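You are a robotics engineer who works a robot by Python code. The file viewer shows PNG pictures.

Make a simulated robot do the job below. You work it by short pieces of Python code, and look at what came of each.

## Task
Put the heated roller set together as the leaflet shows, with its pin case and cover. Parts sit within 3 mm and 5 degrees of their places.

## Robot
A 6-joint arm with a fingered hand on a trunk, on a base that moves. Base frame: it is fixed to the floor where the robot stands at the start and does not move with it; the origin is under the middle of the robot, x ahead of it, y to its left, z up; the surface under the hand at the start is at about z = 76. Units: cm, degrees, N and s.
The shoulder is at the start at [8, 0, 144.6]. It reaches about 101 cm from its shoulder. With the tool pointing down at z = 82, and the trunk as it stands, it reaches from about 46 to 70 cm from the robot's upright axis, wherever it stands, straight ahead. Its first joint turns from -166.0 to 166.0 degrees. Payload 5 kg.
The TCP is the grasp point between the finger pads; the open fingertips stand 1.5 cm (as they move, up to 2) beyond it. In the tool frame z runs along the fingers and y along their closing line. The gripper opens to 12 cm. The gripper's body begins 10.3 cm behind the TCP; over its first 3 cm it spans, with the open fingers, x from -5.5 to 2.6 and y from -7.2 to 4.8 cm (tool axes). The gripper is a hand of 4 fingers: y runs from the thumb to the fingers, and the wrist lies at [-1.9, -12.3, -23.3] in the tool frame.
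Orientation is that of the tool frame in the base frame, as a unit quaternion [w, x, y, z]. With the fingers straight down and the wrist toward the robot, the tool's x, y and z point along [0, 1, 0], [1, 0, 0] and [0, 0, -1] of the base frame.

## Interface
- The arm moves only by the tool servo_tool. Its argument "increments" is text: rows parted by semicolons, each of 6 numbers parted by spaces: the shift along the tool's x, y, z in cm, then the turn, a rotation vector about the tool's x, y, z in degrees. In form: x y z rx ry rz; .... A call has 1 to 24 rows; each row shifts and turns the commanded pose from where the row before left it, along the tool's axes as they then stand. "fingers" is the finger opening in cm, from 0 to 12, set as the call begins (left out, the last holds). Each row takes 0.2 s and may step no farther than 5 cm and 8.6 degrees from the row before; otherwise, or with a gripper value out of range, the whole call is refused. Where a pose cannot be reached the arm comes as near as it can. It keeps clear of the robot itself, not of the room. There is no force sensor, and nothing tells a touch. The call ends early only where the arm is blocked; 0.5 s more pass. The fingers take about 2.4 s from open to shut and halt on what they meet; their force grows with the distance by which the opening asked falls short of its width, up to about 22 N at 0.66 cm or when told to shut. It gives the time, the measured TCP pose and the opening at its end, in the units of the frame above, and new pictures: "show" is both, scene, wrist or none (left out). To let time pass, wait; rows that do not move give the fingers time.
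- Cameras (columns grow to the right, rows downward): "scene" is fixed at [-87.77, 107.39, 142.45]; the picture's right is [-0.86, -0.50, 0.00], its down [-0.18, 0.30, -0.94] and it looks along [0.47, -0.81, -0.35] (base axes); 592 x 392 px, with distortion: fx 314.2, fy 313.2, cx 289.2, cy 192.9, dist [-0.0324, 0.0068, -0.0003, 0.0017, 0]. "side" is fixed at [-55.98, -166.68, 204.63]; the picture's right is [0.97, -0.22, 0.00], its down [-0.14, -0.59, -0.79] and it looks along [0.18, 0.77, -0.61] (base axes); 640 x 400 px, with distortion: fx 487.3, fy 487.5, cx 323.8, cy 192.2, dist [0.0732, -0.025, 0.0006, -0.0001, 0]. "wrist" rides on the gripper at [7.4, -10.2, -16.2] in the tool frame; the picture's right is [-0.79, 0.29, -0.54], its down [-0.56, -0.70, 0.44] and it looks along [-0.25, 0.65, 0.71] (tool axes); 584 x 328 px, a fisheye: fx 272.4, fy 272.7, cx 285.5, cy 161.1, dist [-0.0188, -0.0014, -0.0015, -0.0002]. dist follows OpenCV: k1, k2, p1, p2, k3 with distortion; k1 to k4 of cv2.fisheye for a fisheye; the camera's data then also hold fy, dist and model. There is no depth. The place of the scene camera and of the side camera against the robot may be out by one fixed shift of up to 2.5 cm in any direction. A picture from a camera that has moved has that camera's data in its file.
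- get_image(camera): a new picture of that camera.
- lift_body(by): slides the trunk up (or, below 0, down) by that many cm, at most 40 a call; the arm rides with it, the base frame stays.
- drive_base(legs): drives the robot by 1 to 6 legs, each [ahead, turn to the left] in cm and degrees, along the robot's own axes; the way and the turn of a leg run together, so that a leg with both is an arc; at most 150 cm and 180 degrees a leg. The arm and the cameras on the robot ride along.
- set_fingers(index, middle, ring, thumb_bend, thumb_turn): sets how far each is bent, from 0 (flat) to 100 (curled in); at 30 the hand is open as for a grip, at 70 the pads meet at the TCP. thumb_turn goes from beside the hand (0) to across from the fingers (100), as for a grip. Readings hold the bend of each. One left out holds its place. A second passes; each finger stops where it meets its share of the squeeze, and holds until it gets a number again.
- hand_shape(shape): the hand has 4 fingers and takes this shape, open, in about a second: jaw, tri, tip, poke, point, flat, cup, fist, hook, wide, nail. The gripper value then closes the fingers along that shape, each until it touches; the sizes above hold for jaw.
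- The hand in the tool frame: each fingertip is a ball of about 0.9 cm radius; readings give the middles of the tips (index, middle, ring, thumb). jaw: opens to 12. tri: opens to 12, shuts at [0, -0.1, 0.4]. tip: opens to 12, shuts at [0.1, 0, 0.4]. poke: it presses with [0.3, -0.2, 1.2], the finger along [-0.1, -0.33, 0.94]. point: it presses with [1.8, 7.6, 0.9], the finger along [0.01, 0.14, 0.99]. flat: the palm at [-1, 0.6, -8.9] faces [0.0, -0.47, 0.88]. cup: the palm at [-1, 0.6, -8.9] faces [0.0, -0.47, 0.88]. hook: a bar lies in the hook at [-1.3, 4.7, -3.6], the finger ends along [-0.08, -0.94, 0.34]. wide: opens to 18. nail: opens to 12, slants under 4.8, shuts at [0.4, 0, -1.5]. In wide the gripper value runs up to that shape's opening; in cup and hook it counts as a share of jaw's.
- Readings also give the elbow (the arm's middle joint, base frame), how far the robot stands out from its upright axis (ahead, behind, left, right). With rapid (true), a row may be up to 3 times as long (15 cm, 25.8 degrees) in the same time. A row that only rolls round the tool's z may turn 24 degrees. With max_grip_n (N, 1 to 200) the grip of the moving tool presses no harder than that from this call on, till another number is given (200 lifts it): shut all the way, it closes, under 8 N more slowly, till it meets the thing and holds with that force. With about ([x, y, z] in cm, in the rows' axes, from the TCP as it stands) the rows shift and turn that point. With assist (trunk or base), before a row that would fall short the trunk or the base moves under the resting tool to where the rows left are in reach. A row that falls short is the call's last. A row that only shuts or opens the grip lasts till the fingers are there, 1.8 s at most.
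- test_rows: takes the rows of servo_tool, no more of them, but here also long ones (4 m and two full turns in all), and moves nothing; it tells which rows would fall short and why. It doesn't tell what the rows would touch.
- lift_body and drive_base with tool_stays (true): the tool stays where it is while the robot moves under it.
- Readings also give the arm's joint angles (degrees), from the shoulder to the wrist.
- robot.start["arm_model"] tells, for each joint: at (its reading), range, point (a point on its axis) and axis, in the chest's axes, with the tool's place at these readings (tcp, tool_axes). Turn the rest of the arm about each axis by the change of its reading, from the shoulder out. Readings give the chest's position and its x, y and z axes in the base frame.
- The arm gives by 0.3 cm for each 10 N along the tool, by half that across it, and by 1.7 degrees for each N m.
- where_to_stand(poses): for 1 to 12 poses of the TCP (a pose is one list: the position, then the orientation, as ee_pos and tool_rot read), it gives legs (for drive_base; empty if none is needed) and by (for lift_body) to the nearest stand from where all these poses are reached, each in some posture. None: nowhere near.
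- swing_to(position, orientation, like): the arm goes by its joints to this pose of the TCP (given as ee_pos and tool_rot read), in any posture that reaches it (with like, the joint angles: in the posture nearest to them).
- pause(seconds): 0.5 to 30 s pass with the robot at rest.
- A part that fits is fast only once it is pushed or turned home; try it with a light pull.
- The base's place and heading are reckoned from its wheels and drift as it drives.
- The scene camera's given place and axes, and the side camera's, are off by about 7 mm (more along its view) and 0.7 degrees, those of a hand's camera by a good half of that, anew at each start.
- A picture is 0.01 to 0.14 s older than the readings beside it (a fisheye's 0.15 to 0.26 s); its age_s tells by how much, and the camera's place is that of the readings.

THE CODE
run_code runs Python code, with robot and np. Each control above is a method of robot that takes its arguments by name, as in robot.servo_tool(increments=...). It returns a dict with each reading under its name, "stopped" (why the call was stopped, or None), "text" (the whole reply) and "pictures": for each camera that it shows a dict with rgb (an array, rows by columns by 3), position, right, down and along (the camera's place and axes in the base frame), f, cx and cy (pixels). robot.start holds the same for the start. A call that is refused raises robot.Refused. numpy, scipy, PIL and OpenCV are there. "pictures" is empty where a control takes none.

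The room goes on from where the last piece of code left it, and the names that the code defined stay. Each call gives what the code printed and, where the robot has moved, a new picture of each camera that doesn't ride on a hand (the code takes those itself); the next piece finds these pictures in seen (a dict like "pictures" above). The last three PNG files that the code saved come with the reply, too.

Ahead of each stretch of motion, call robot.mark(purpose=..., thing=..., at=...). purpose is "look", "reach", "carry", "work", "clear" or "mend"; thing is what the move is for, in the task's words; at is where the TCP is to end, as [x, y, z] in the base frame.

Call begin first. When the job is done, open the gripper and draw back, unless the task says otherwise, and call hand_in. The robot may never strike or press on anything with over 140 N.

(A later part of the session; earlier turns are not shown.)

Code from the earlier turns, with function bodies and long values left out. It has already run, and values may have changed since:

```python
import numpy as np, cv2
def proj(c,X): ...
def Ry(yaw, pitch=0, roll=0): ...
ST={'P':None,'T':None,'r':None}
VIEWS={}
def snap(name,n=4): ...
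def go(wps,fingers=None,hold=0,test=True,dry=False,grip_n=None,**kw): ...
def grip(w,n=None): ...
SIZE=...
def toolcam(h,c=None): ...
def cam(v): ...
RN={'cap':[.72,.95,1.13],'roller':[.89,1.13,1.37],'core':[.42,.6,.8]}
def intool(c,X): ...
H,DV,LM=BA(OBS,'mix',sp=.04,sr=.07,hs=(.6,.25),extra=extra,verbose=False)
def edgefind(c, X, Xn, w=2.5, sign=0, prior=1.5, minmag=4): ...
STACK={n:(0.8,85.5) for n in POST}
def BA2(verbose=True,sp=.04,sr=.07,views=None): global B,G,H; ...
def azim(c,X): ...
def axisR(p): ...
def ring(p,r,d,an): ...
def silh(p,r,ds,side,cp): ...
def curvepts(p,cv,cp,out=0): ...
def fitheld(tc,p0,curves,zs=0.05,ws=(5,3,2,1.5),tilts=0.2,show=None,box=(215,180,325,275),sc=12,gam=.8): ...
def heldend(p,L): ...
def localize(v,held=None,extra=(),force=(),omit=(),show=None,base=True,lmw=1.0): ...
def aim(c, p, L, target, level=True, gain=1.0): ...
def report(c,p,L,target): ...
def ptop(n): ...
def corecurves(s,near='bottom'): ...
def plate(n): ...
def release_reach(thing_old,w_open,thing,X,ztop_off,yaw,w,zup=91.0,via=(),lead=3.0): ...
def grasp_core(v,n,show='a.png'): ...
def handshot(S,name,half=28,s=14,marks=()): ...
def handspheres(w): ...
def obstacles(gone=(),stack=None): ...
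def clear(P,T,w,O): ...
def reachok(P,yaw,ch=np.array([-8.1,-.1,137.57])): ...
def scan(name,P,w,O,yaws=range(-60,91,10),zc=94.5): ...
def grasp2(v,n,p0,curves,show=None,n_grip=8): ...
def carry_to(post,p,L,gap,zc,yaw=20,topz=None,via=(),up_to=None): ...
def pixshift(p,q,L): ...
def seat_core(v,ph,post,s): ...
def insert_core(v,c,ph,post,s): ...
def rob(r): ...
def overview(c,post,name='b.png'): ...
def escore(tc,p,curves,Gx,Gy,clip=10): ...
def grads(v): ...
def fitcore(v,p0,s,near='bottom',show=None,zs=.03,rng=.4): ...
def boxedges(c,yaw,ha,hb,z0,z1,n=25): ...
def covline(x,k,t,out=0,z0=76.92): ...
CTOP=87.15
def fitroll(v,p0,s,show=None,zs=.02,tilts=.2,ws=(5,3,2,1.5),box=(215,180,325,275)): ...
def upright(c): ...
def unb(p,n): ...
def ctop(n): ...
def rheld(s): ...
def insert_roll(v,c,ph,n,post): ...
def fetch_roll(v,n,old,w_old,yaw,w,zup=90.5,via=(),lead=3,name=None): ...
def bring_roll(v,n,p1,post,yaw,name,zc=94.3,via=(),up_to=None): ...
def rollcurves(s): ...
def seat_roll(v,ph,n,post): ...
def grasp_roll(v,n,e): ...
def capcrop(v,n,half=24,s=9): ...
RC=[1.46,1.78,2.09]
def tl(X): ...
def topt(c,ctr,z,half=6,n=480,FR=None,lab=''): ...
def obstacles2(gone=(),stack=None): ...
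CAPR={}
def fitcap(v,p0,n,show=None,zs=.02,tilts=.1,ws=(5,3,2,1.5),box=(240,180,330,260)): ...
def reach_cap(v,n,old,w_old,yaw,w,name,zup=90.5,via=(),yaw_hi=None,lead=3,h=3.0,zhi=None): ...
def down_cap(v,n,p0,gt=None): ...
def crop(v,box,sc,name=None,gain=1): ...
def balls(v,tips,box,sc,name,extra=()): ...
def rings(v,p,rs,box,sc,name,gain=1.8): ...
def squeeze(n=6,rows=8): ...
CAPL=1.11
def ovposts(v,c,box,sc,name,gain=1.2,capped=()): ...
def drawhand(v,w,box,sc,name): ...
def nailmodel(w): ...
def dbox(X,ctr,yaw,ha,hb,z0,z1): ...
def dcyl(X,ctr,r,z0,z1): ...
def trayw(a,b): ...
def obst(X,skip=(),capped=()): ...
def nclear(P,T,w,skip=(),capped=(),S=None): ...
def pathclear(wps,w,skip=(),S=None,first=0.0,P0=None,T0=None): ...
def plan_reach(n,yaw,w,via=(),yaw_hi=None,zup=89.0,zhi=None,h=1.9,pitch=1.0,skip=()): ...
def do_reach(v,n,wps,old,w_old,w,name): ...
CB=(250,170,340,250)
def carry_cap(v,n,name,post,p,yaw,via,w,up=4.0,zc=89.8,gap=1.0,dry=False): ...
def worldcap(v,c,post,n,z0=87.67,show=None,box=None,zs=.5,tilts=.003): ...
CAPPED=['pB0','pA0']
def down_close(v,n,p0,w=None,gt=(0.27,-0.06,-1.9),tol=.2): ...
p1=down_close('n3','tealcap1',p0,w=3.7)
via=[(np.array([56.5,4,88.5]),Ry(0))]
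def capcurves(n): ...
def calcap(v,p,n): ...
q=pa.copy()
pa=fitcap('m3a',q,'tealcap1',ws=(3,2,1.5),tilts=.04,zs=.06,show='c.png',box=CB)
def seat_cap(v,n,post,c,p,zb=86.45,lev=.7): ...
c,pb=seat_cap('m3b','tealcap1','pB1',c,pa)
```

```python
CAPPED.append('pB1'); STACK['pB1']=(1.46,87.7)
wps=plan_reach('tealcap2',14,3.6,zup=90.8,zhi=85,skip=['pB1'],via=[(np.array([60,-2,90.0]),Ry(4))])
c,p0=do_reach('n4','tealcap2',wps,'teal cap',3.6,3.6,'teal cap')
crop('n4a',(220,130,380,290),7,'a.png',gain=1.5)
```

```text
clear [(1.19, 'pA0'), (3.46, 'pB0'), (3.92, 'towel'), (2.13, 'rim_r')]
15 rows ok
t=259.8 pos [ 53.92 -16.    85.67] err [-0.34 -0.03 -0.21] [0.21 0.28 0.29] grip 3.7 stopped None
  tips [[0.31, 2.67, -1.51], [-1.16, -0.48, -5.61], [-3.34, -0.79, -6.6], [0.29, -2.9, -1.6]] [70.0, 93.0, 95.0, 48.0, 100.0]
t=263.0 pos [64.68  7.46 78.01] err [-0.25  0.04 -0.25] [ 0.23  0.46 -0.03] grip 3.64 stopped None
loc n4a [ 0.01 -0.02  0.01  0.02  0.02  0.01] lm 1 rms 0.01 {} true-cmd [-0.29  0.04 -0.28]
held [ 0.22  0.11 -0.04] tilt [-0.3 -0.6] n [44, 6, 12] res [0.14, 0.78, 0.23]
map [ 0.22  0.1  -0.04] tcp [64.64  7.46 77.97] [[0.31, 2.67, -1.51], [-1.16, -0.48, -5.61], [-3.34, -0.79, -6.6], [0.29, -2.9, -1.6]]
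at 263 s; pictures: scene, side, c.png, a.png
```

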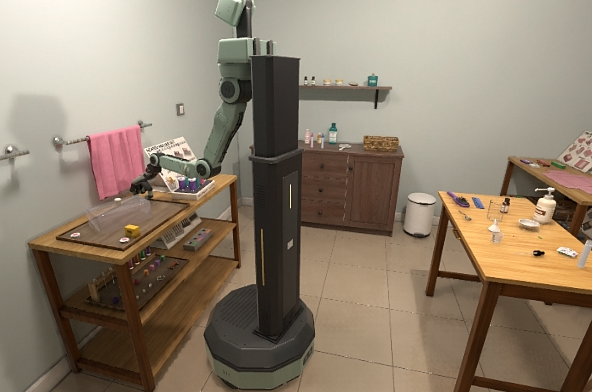

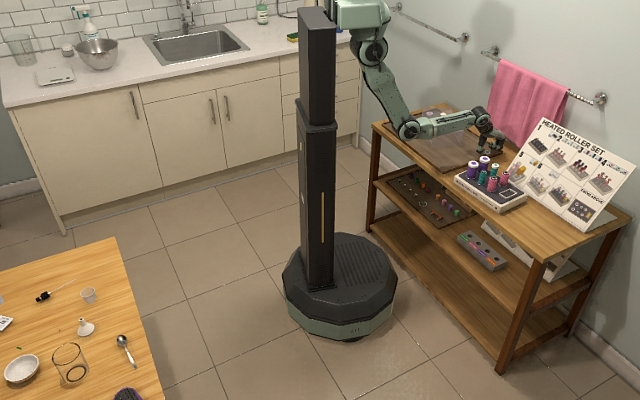

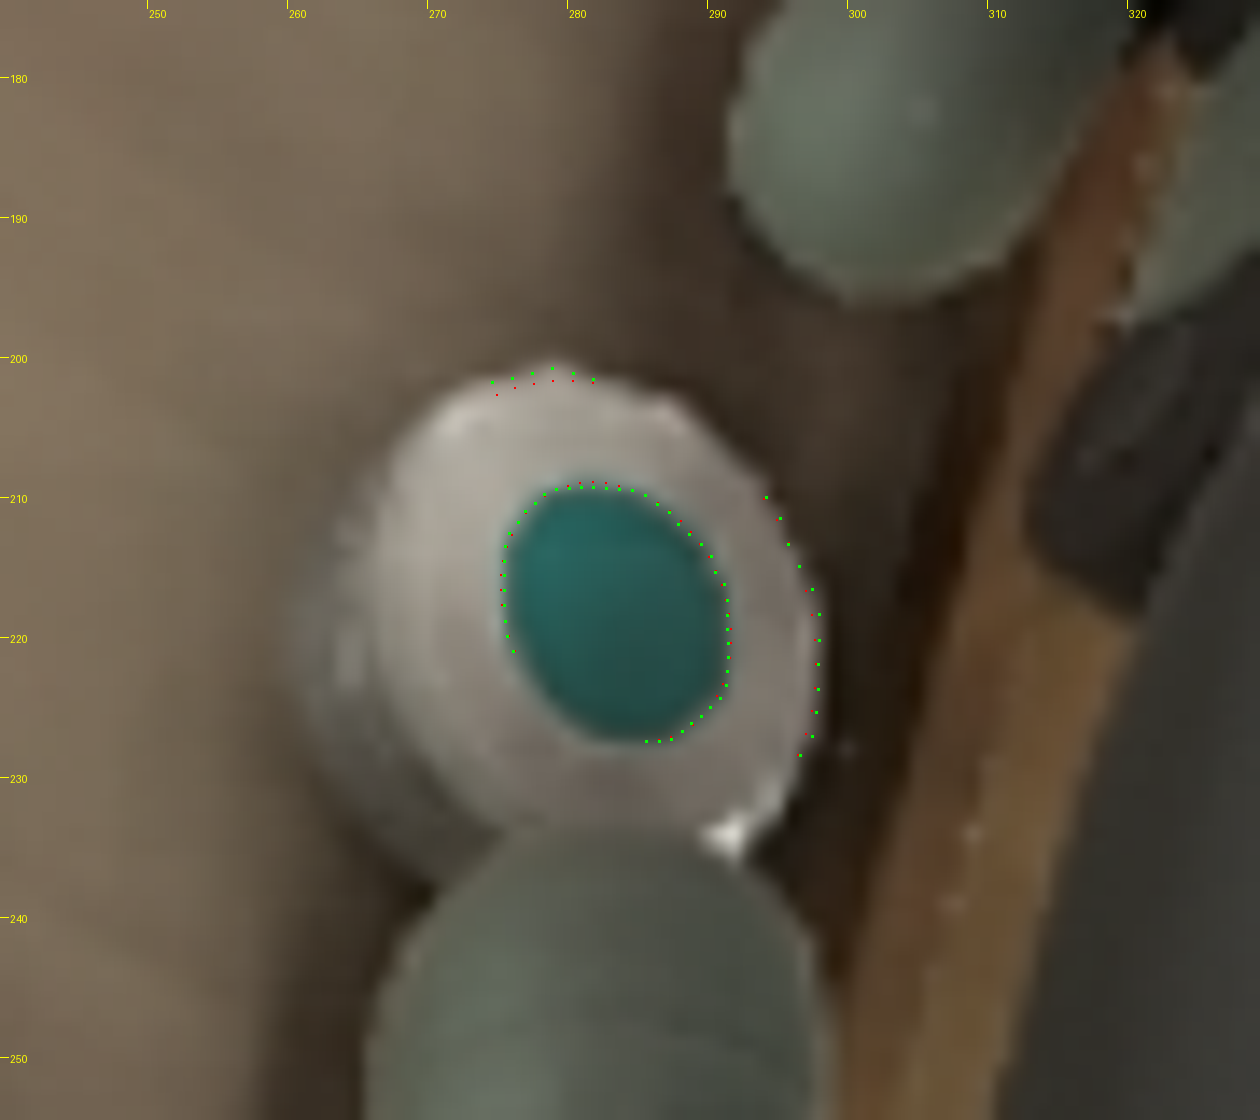

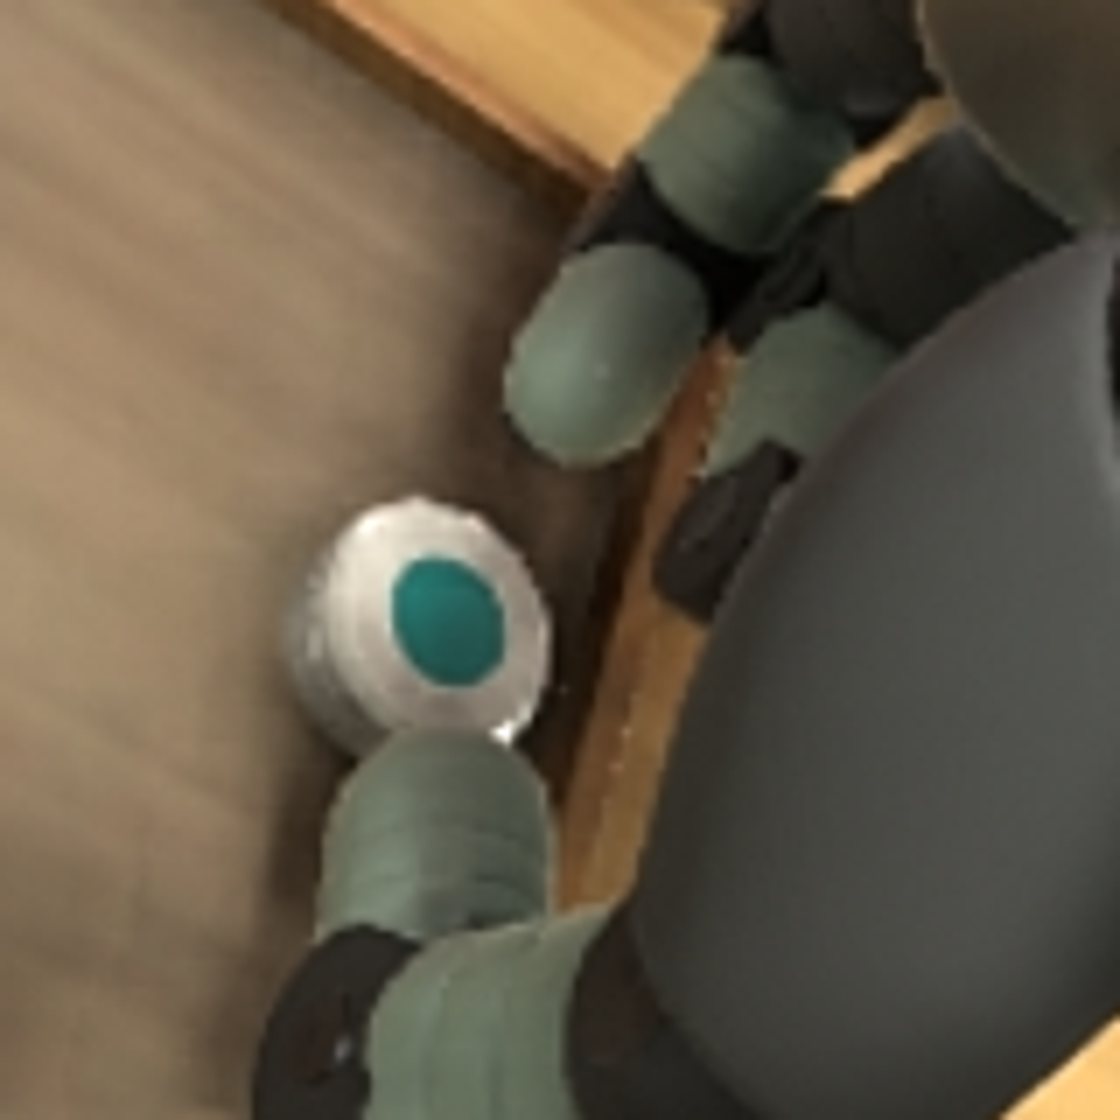

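```python
p1=down_close('n4','tealcap2',p0,gt=(0.31,-0.11,-1.9))
```

```text
t=264.1 pos [65.    7.37 76.26] err [-0.19 -0.02 -0.14] [ 0.23  0.46 -0.03] grip 3.64 stopped None
held [ 0.43 -0.17 -1.81] tilt [-0.3 -0.6] n [44, 6, 12] res [0.12, 0.13, 0.15]
[[0.31, 2.67, -1.51], [-1.16, -0.48, -5.61], [-3.34, -0.79, -6.6], [0.29, -2.9, -1.6]]
t=266.0 pos [64.99  7.39 76.25] err [0. 0. 0.] [0. 0. 0.] grip 2.41 stopped None
  tips [[0.45, 2.11, -1.44], [-1.12, -0.29, -6.64], [-3.26, -0.57, -7.56], [0.34, -2.24, -1.66]] [72.0, 100.0, 100.0, 48.0, 100.0]
held [ 0.45 -0.19 -1.82] tilt [-0.7 -0. ] n [44, 6, 12] res [0.13, 0.15, 0.13]
at 266 s; pictures: scene, side, c.png
```

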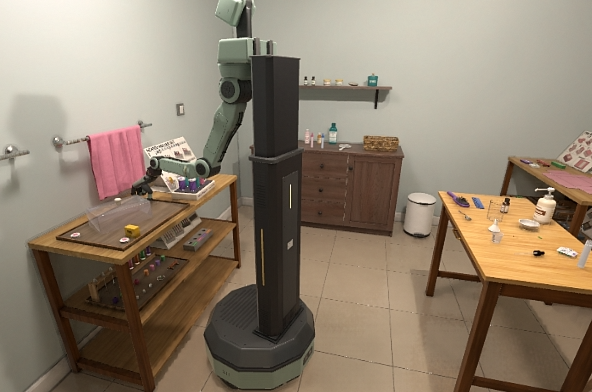

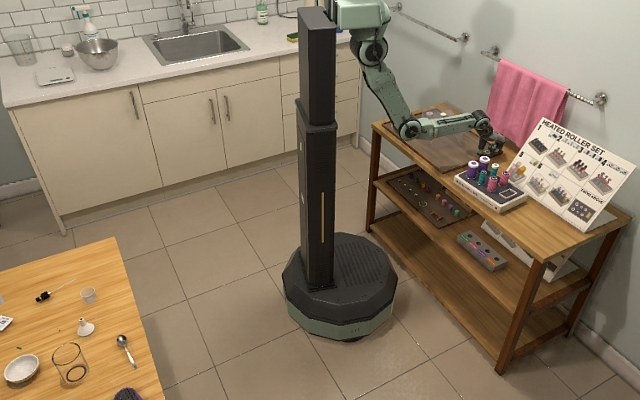

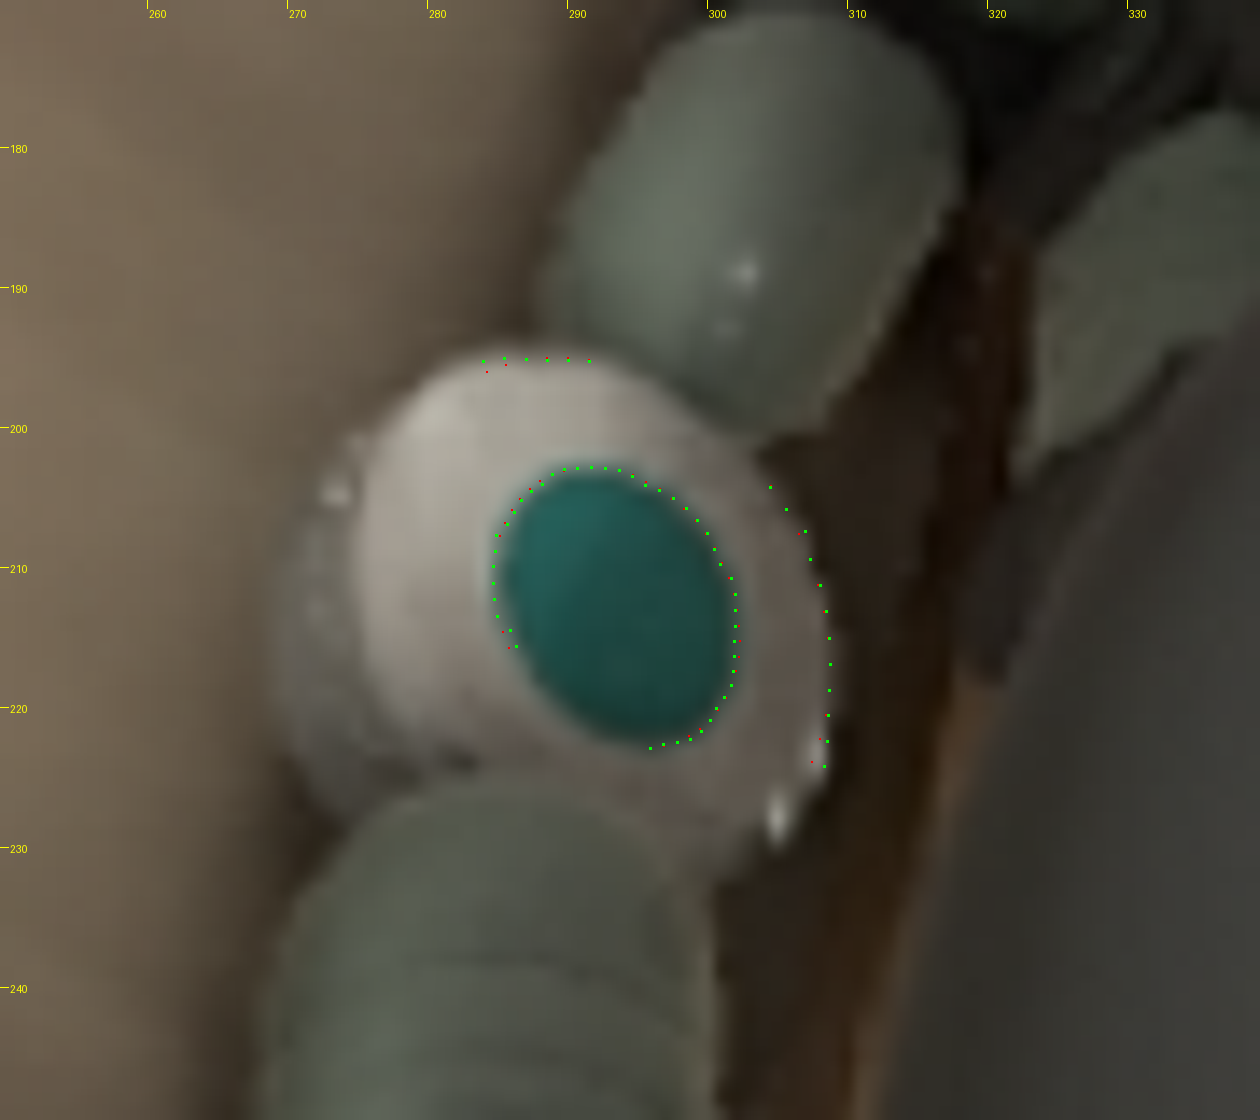

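```python
via=[(np.array([59,-1,89.8]),Ry(4))]
c,pa=carry_cap('m4a','tealcap2','teal cap','pA1',p1,-15,via,2.4,zc=90.0)
q=pa.copy(); q[2]=-1.82
pa=fitcap('m4a',q,'tealcap2',ws=(3,2,1.5),tilts=.04,zs=.06); report(c,pa,CAPL,ctop('pA1'))
```

```text
clear [(0.6, 'rim_r'), (3.73, 'rim_r'), (2.85, 'pB0'), (0.99, 'pA1')]
16 rows ok
t=269.3 pos [ 47.3  -18.52  87.31] err [-0.33 -0.1  -0.17] [0.11 0.32 0.21] grip 2.41 stopped None
held [ 0.5  -0.27 -1.91] tilt [0.1 0.9] n [44, 6, 12] res [0.13, 0.48, 0.13]
[[0.45, 2.11, -1.44], [-1.11, -0.44, -6.8], [-3.26, -0.57, -7.56], [0.34, -2.24, -1.66]]
loc m4a [ 0.06 -0.01 -0.02 -0.01  0.05  0.05] lm 0 rms 0.0 {'pl': (24, 0.03), 'pn': (18, -0.03), 'pf': (5, -0.03), 'wf': (9, -0.07)} true-cmd [-0.45 -0.09 -0.19]
end [ 47.07 -17.97  88.1 ] off [-0.38 -0.04  0.95] lean [ 1.  -0.1]
held [ 0.46 -0.22 -1.84] tilt [-0.1  1.2] n [44, 6, 12] res [0.12, 0.47, 0.14]
end [ 47.12 -18.02  88.03] off [-0.34 -0.1   0.88] lean [ 1.3 -0.4]
at 269 s; pictures: scene, side, c.png, a.png
```

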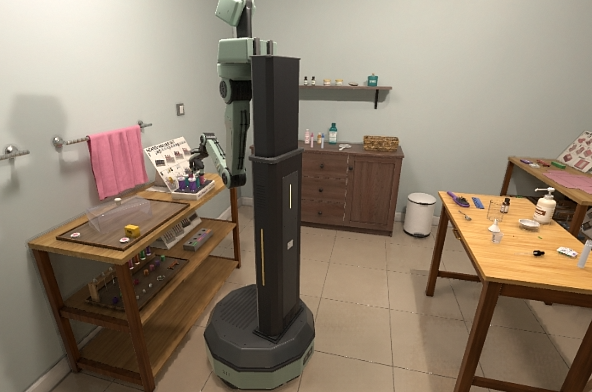

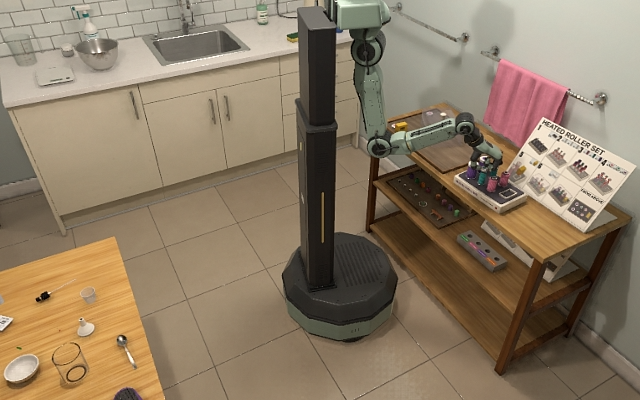

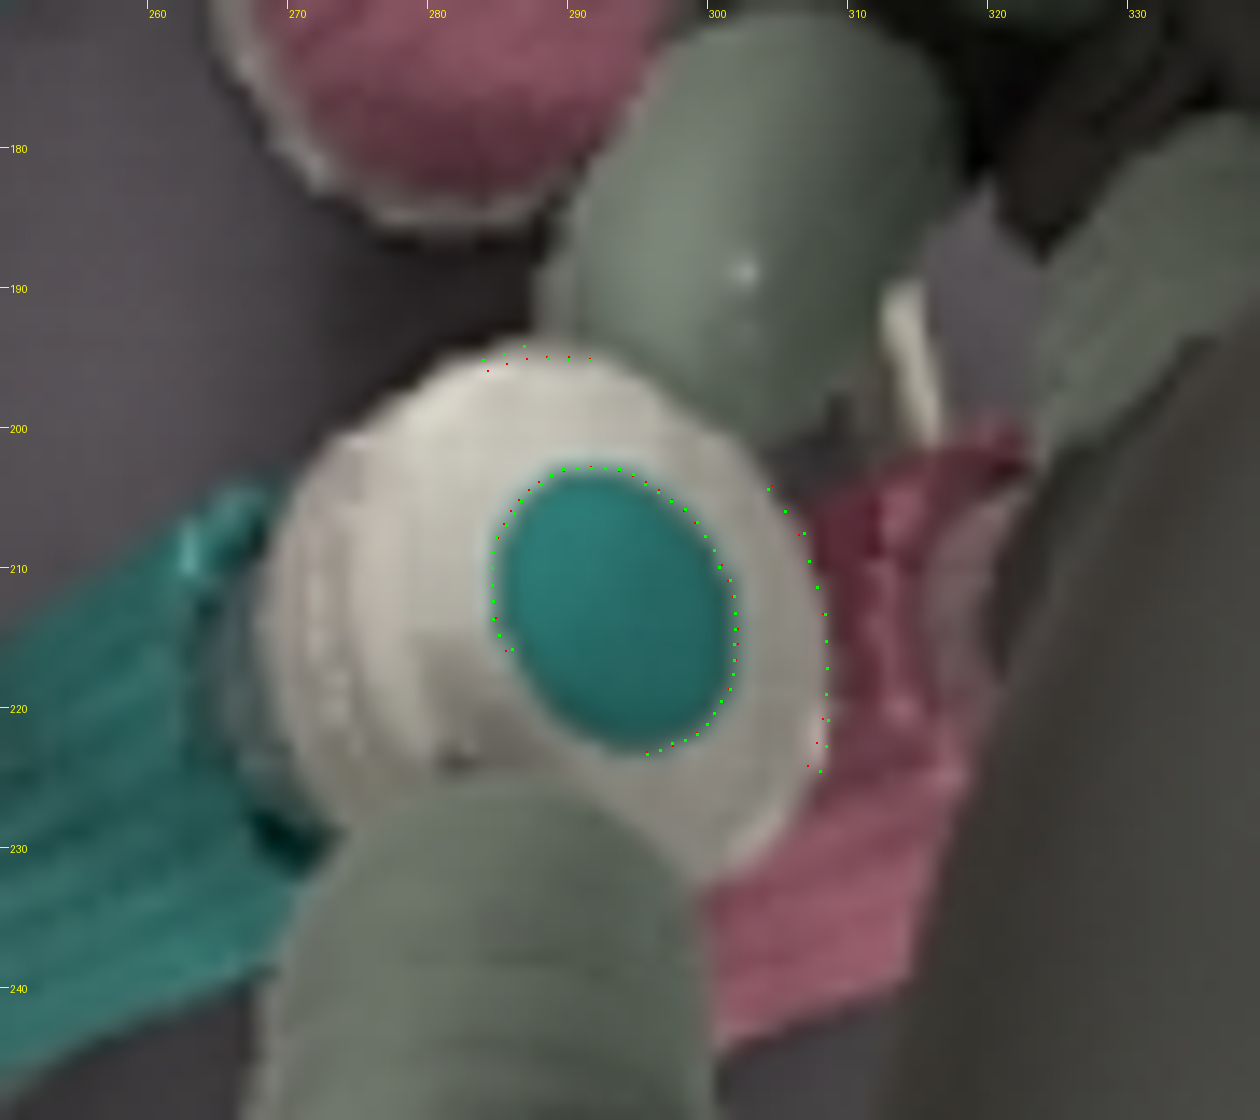

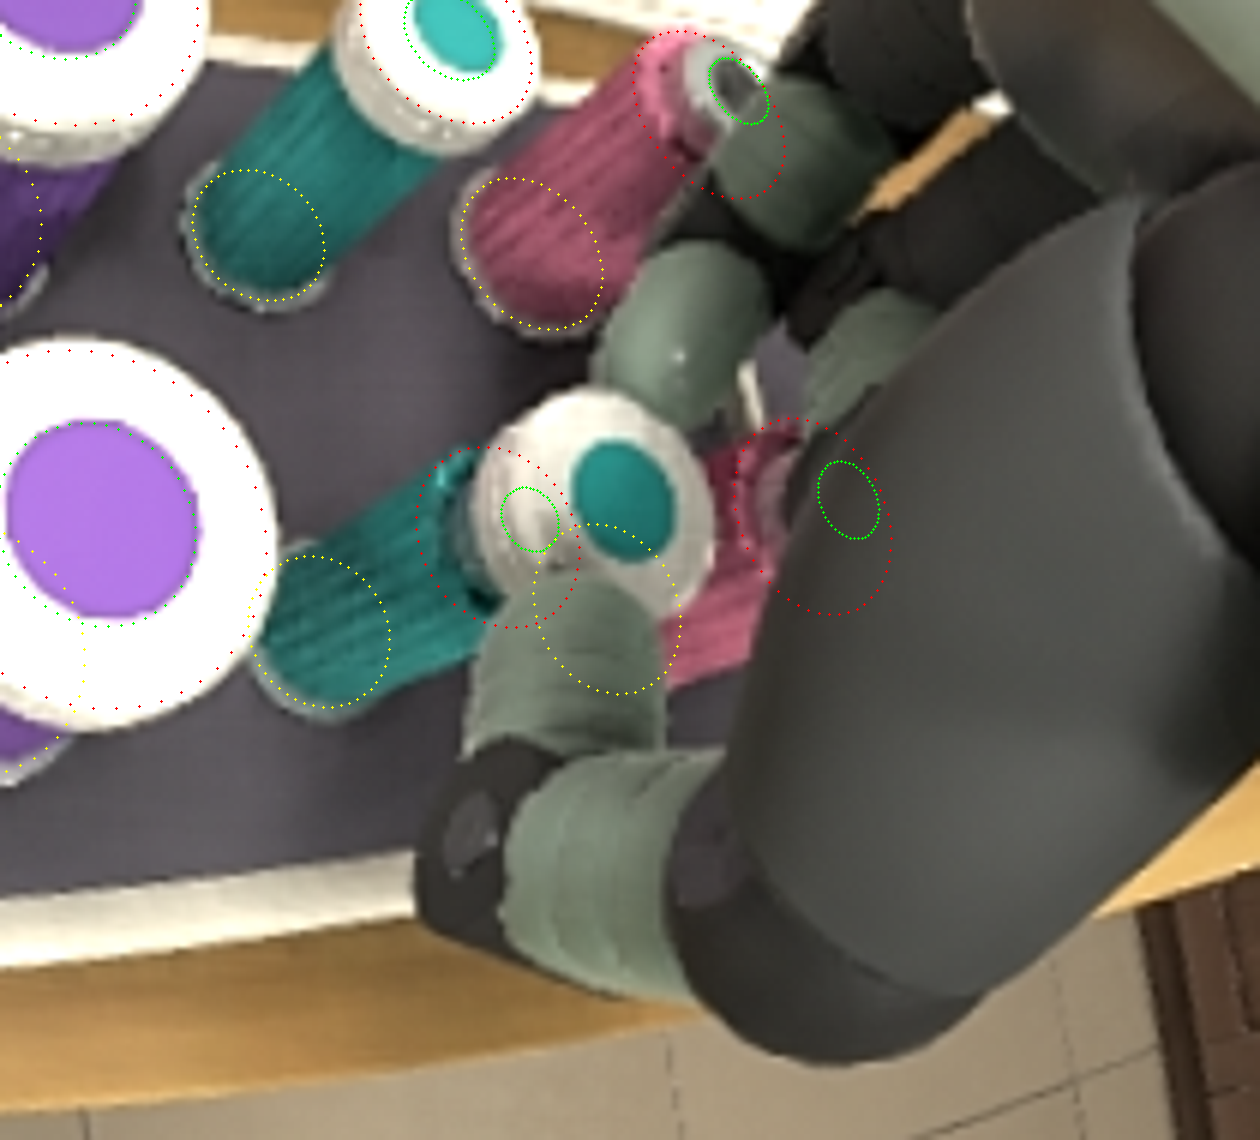

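```python
tg=ctop('pA1')
P1,T1=aim(c,pa,CAPL,tg+[0,0,.55],level=False)
go([(P1,T1)],vmax=.45,hold=2)
snap('m4a2',8); pa=fitcap('m4a2',pa,'tealcap2',ws=(3,2,1.5),tilts=.04,zs=.06)
c=localize('m4a2',held=[(2.3,-1.8),(2.3,-.6)]); report(c,pa,CAPL,tg)
e=c['Pt']+c['Tt']@heldend(pa,CAPL)-tg
if np.hypot(*e[:2])<.2: c,pb=seat_cap('m4b','tealcap2','pA1',c,pa,lev=0)
```

```text
t=270.2 pos [ 47.79 -18.37  87.08] err [-0.18 -0.05 -0.08] [0.11 0.32 0.21] grip 2.41 stopped None
held [ 0.47 -0.23 -1.86] tilt [0.  1.4] n [44, 6, 12] res [0.12, 0.5, 0.14]
loc m4a2 [ 0.03  0.07 -0.08 -0.1   0.02 -0.  ] lm 0 rms 0.0 {'pl': (24, 0.01), 'pn': (18, -0.02), 'pf': (6, 0.05), 'wf': (9, -0.12)} true-cmd [-0.29 -0.08 -0.11]
end [ 47.61 -17.9   87.8 ] off [0.15 0.02 0.65] lean [ 1.4 -0.4]
t=271.5 pos [ 47.52 -18.4   85.81] err [-0.33 -0.05 -0.  ] [0.11 0.32 0.21] grip 2.44 stopped None
held [ 0.44 -0.16 -2.02] tilt [ 2.4 -1.6] n [44, 6, 12] res [0.13, 0.4, 0.14]
[[0.44, 1.99, -1.51], [-1.11, -0.44, -6.8], [-3.26, -0.57, -7.56], [0.34, -2.29, -1.63]]
loc m4b [ 0.01  0.07  0.01 -0.05  0.01 -0.04] lm 0 rms 0.0 {'pl': (24, 0.03), 'pn': (16, -0.0), 'pf': (6, 0.01), 'wf': (9, 0.05)} true-cmd [-0.33 -0.06 -0.03]
end [ 47.45 -17.9   86.69] off [-0.    0.02 -0.46] lean [-0.9  2.8]
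dot [ 47.47 -17.95  87.8 ] on axis [ 47.45 -17.93  87.84] [ 47.46 -17.92  87.15]
at 272 s; pictures: scene, side, c.png
```

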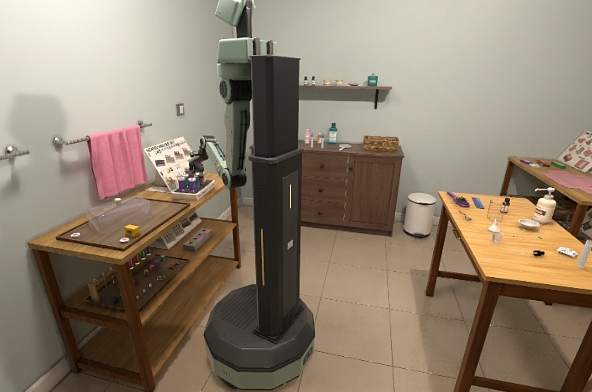

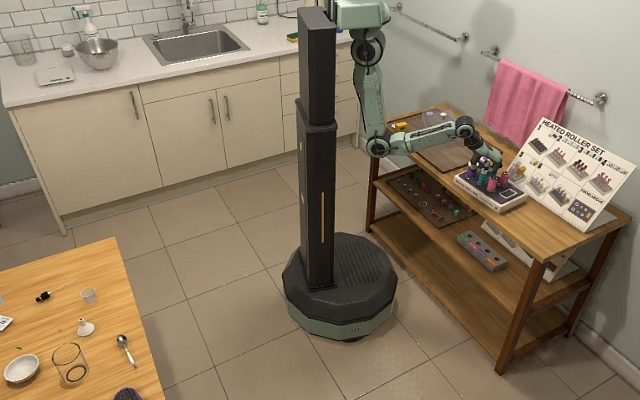

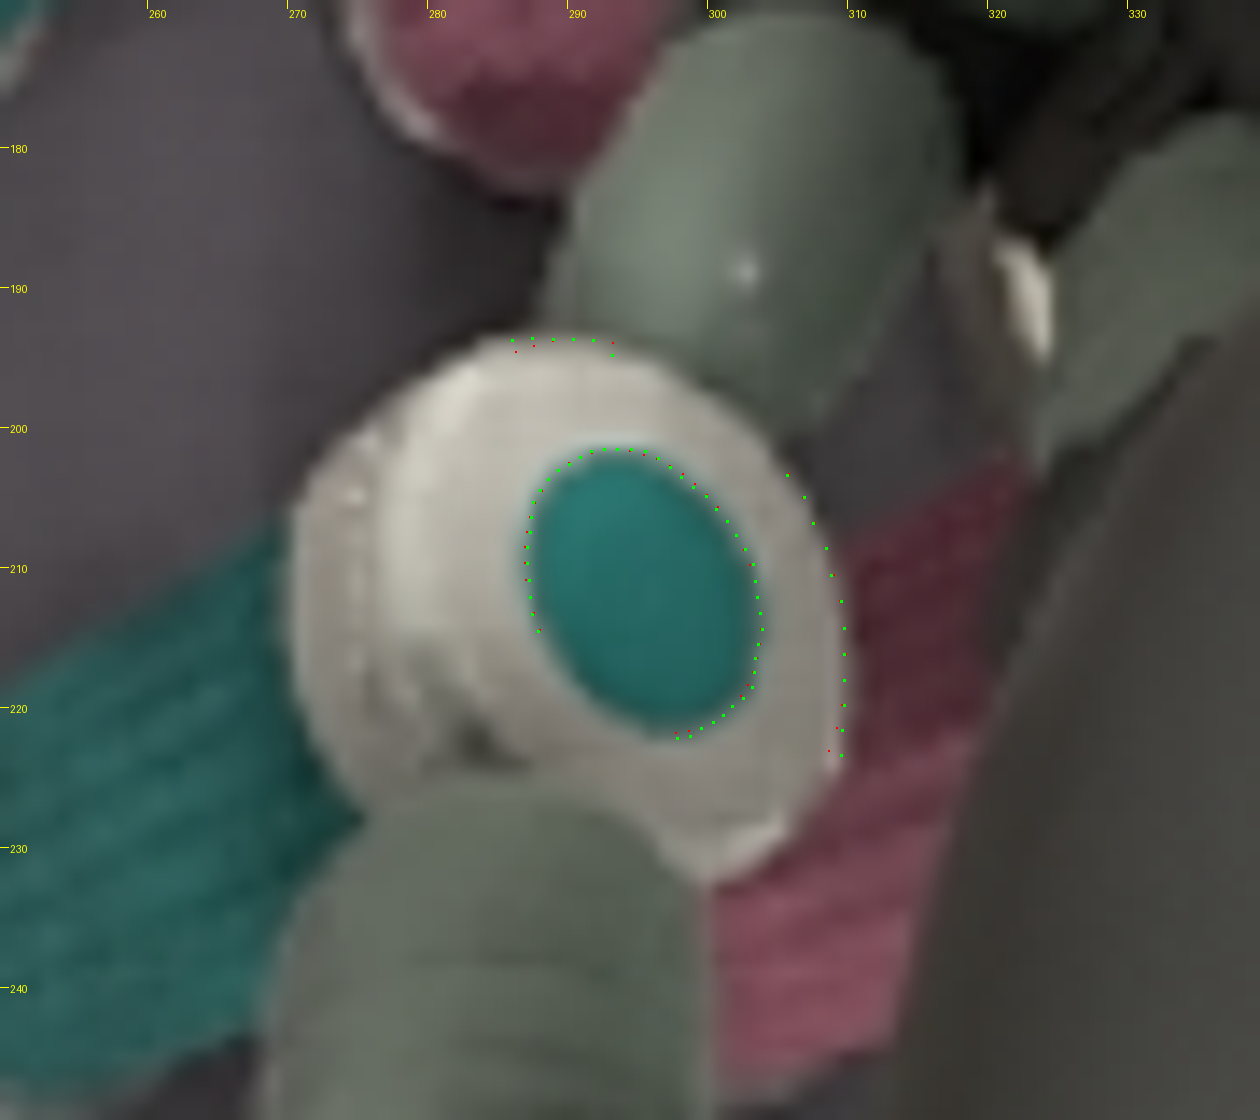

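```python
def checkcap(v,n,post,p=None,show='c.png'):
    cc=cam(v); tg=ctop(post); e=intool(cc,np.r_[tg[:2],87.72]) 
    q=fitcap(v,np.r_[e,upright(cc)],n,ws=(3,2,1.5),tilts=.1,zs=.15,show=show,box=CB)
    X=cc['Pt']+cc['Tt']@q[:3]; d=X-cc['position']; s=((tg[:2]-cc['position'][:2])@d[:2])/(d[:2]@d[:2])
    ax=cc['Tt']@axisR(q)[:,2]
    print(post,'dot',X.round(2),'on axis',(cc['position']+s*d).round(2),tg[:2].round(2),'lean',np.degrees(ax[:2]).round(1))
P=ST['P']; robot.mark(purpose='clear',thing='teal cap',at=[float(P[0]),float(P[1]),90.8]); grip(4.2)
snap('m4c',8); c=localize('m4c',held=[(2.3,-1.8),(2.3,-.6)])
checkcap('m4c','tealcap2','pA1'); checkcap('m4c','tealcap1','pB1',show=None); checkcap('m4c','purcap1','pA0',show=None)
```

```text
t=273.2 pos [ 47.63 -18.47  85.61] err [-0.22 -0.12 -0.2 ] [0.11 0.32 0.21] grip 4.12 stopped None
  tips [[0.31, 3.0, -1.39], [-1.12, -0.41, -5.52], [-3.3, -0.82, -6.59], [0.35, -3.15, -1.55]] [67.0, 93.0, 95.0, 47.0, 100.0]
loc m4c [ 0.01 -0.   -0.01 -0.06  0.03  0.06] lm 0 rms 0.0 {'pl': (24, 0.01), 'pn': (17, 0.07), 'pf': (6, 0.07), 'wf': (9, -0.05)} true-cmd [-0.3  -0.12 -0.12]
held [ 0.56 -0.35 -2.21] tilt [ 1.4 -0.5] n [44, 6, 12] res [0.11, 0.35, 0.12]
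pA1 dot [ 47.36 -17.84  87.9 ] on axis [ 47.43 -17.94  87.75] [ 47.46 -17.92] lean [-0.   1.4]
held [ 4.36  5.39 -2.04] tilt [-1.4 -0.3] n [44, 6, 12] res [0.13, 0.16, 0.3]
pB1 dot [ 53.87 -15.64  87.74] on axis [ 53.9  -15.65  87.72] [ 53.9  -15.64] lean [-0.5 -1.3]
held [ 5.28 -3.54 -2.14] tilt [0.8 0.8] n [44, 6, 12] res [0.11, 0.55, 0.24]
pA0 dot [ 45.48 -12.46  87.82] on axis [ 45.52 -12.49  87.73] [ 45.53 -12.47] lean [1.1 0.6]
at 273 s; pictures: scene, side, c.png
```

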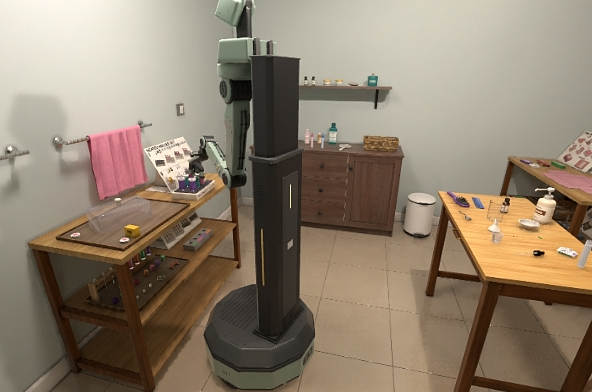

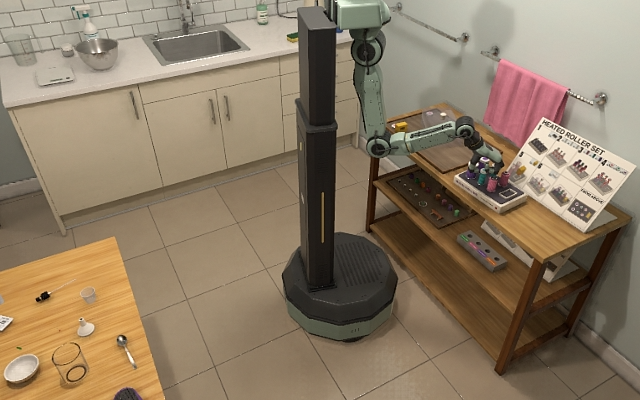

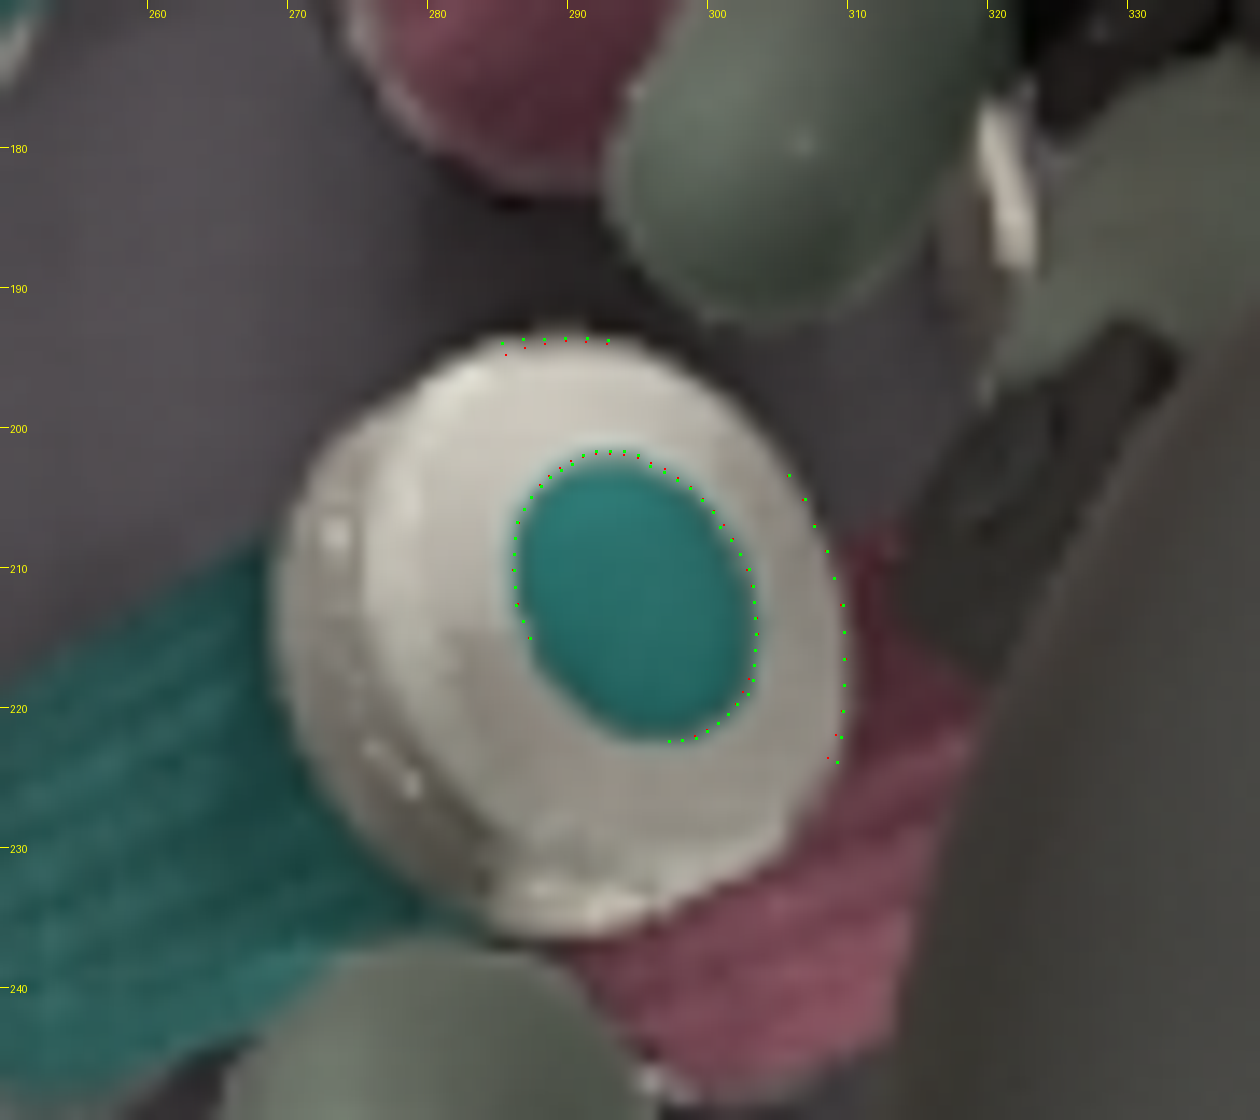

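```python
CAPPED.append('pA1'); STACK['pA1']=(1.46,87.7)
def do_reach(v,n,wps,old,w_old,w,name):
    P=ST['P']; X=LM[n]
    if old: robot.mark(purpose='clear',thing=old,at=[float(P[0]),float(P[1]),float(wps[0][0][2])]); grip(w_old)
    robot.mark(purpose='reach',thing=name,at=[float(X[0]),float(X[1]),76.2])
    go(wps,fingers=w,hold=3,blend=3)
    snap(v+'a',8); c=localize(v+'a',force=[n],base=False,held=[])
    e=intool(c,LM[n]); p0=fitcap(v+'a',np.r_[e,upright(c)],n,ws=(3,2,1.5),tilts=.002,zs=.02,box=(240,175,330,255),show='c.png'); print('map',e.round(2),'tcp',c['Pt'].round(2),ST['r']['fingertips'])
    return c,p0
wps=plan_reach('pinkcap_far',10,4.2,zup=91.2,zhi=89.5,skip=['pA1'],via=[(np.array([51,30,91.2]),Ry(5))])
print(robot.test_rows(increments='0 0 0 0 0 0')['text'][:200] if False else '')
print(reachok(np.r_[LM['pinkcap_far'][:2]+.3,75.9],10))
```

```text
clear [(1.47, 'pB1'), (3.8, 'knob'), (3.76, 'knob'), (2.64, 'rim_l')]
24 rows ok

True
at 273 s; pictures: scene, side
```

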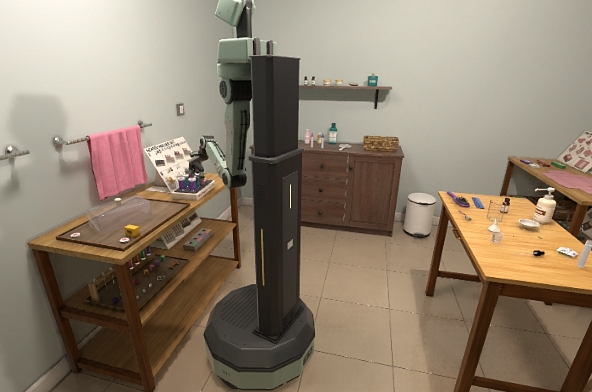

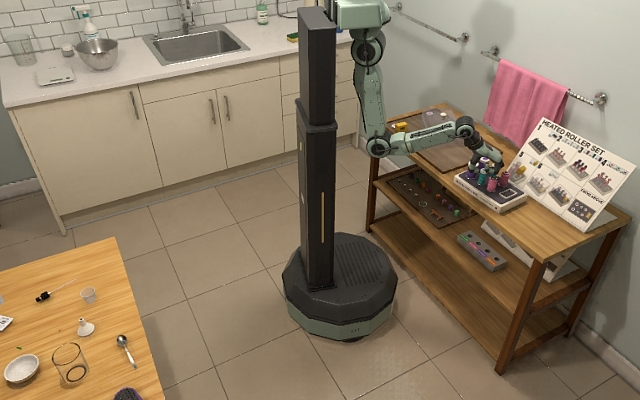

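```python
c,p0=do_reach('n5','pinkcap_far',wps,None,None,4.2,'pink cap')
calcap('n5a',p0,'pinkcap_far'); p0=fitcap('n5a',p0,'pinkcap_far',ws=(2,1.5),tilts=.002,zs=.02,show='c.png',box=(240,175,330,255)); CAPR['pinkcap_near']=CAPR['pinkcap_far']
crop('n5a',(0,0,584,328),2,'a.png',gain=1.2)
```

```text
t=278.2 pos [53.51 49.73 78.05] err [-0.22  0.06 -0.21] [-0.01  0.1  -0.18] grip 4.08 stopped None
loc n5a [ 0.04 -0.07  0.05  0.1   0.08  0.03] lm 1 rms 0.02 {} true-cmd [-0.11  0.12 -0.13]
held [ 0.17 -0.09  0.1 ] tilt [-0.1 -1. ] n [44, 6, 12] res [0.12, 0.64, 0.7]
map [ 0.18 -0.09  0.11] tcp [53.62 49.79 78.12] [[0.31, 3.0, -1.39], [-1.12, -0.41, -5.52], [-3.25, -0.82, -6.49], [0.35, -3.15, -1.55]]
radii [0.948 1.728]
held [ 0.18 -0.1   0.1 ] tilt [-0.1 -1. ] n [44, 6, 12] res [0.11, 0.32, 0.18]
at 278 s; pictures: scene, side, c.png, a.png
```

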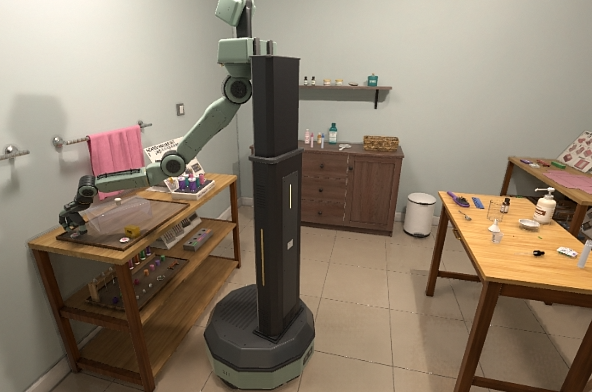

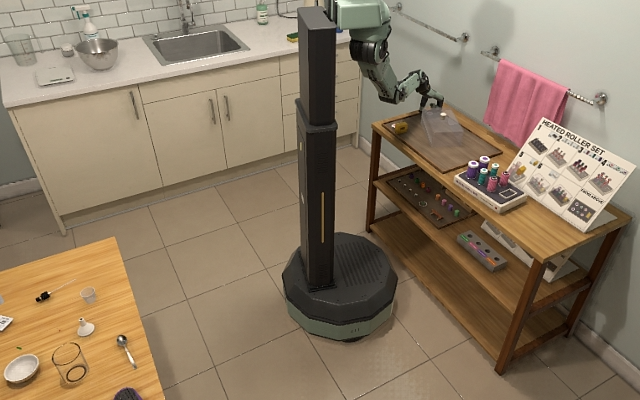

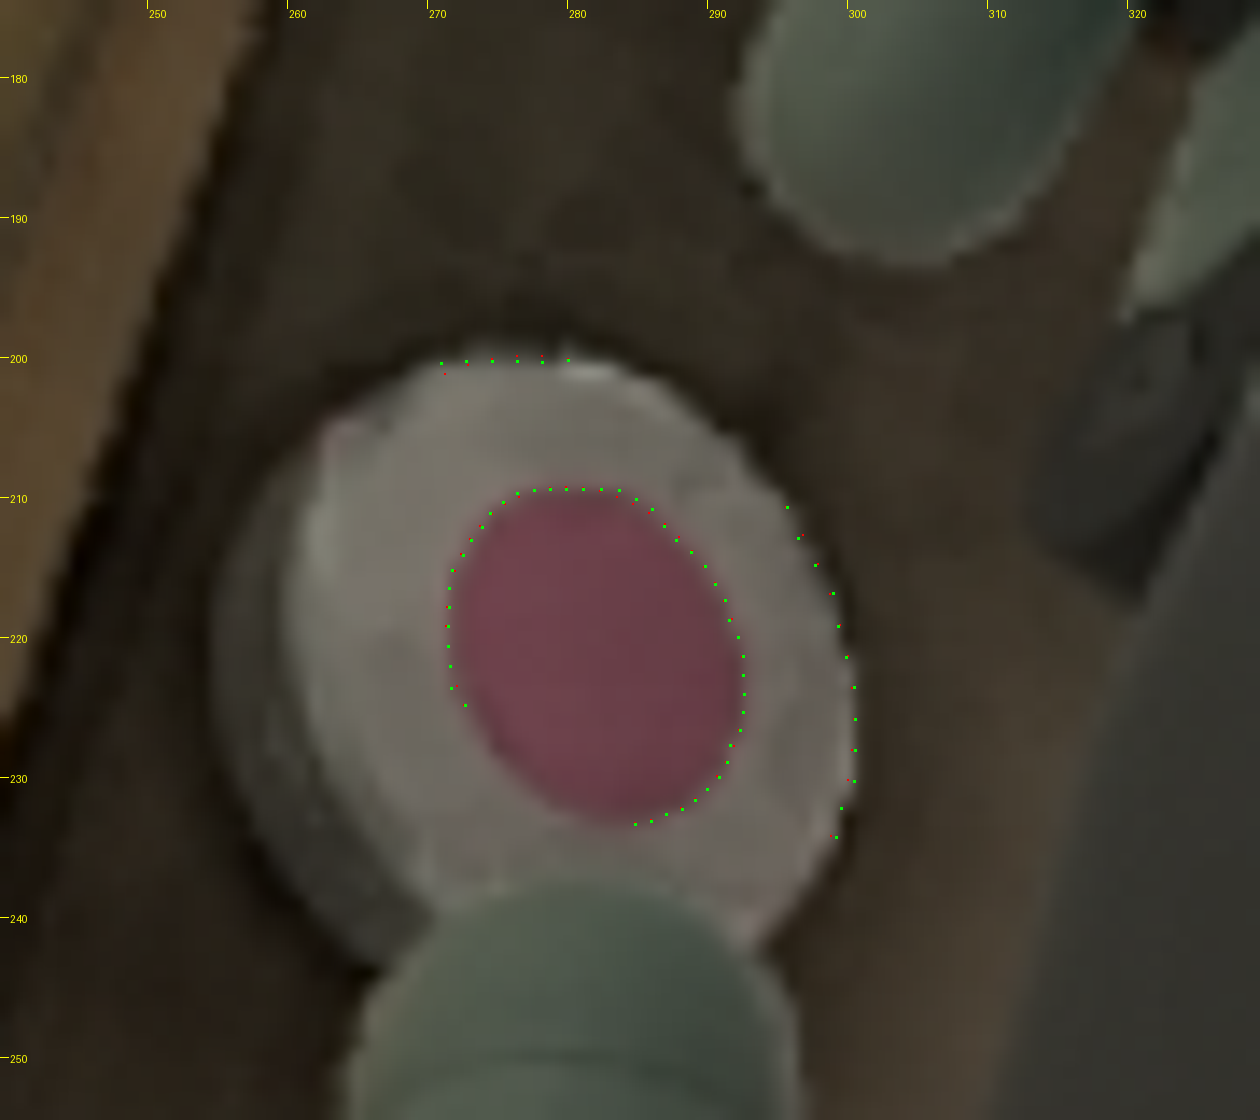

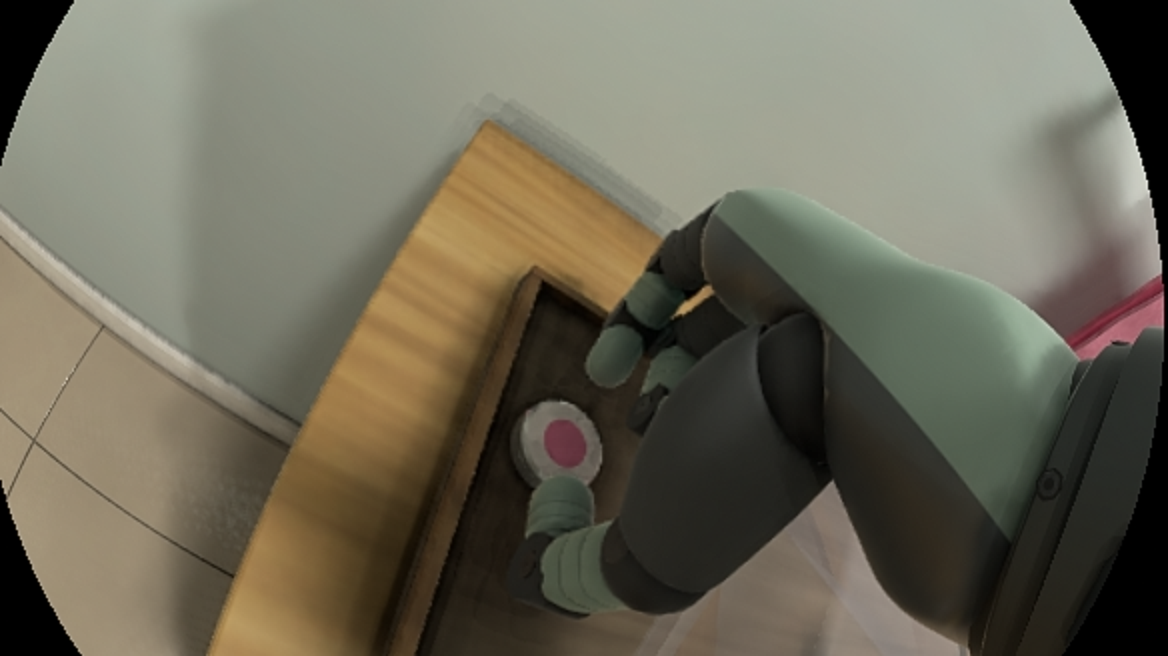

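```python
p1=down_close('n5','pinkcap_far',p0,gt=(0.3,-0.09,-1.87))
```

```text
t=279.2 pos [53.63 49.61 76.26] err [-0.15  0.06 -0.03] [ 0.07  0.03 -0.18] grip 4.08 stopped None
held [ 0.36 -0.09 -1.73] tilt [-0. -1.] n [44, 6, 12] res [0.14, 0.54, 0.25]
[[0.24, 3.0, -1.61], [-1.12, -0.41, -5.52], [-3.25, -0.82, -6.49], [0.35, -3.15, -1.55]]
t=281.0 pos [53.58 49.63 76.23] err [0. 0. 0.] [0. 0. 0.] grip 3.01 stopped None
  tips [[0.45, 2.37, -1.5], [-1.11, -0.44, -6.62], [-3.25, -0.61, -7.52], [0.31, -2.59, -1.69]] [71.0, 99.0, 100.0, 48.0, 100.0]
held [ 0.41 -0.22 -1.89] tilt [ 1.  -1.3] n [44, 6, 12] res [0.13, 0.57, 0.26]
at 281 s; pictures: scene, side, c.png
```

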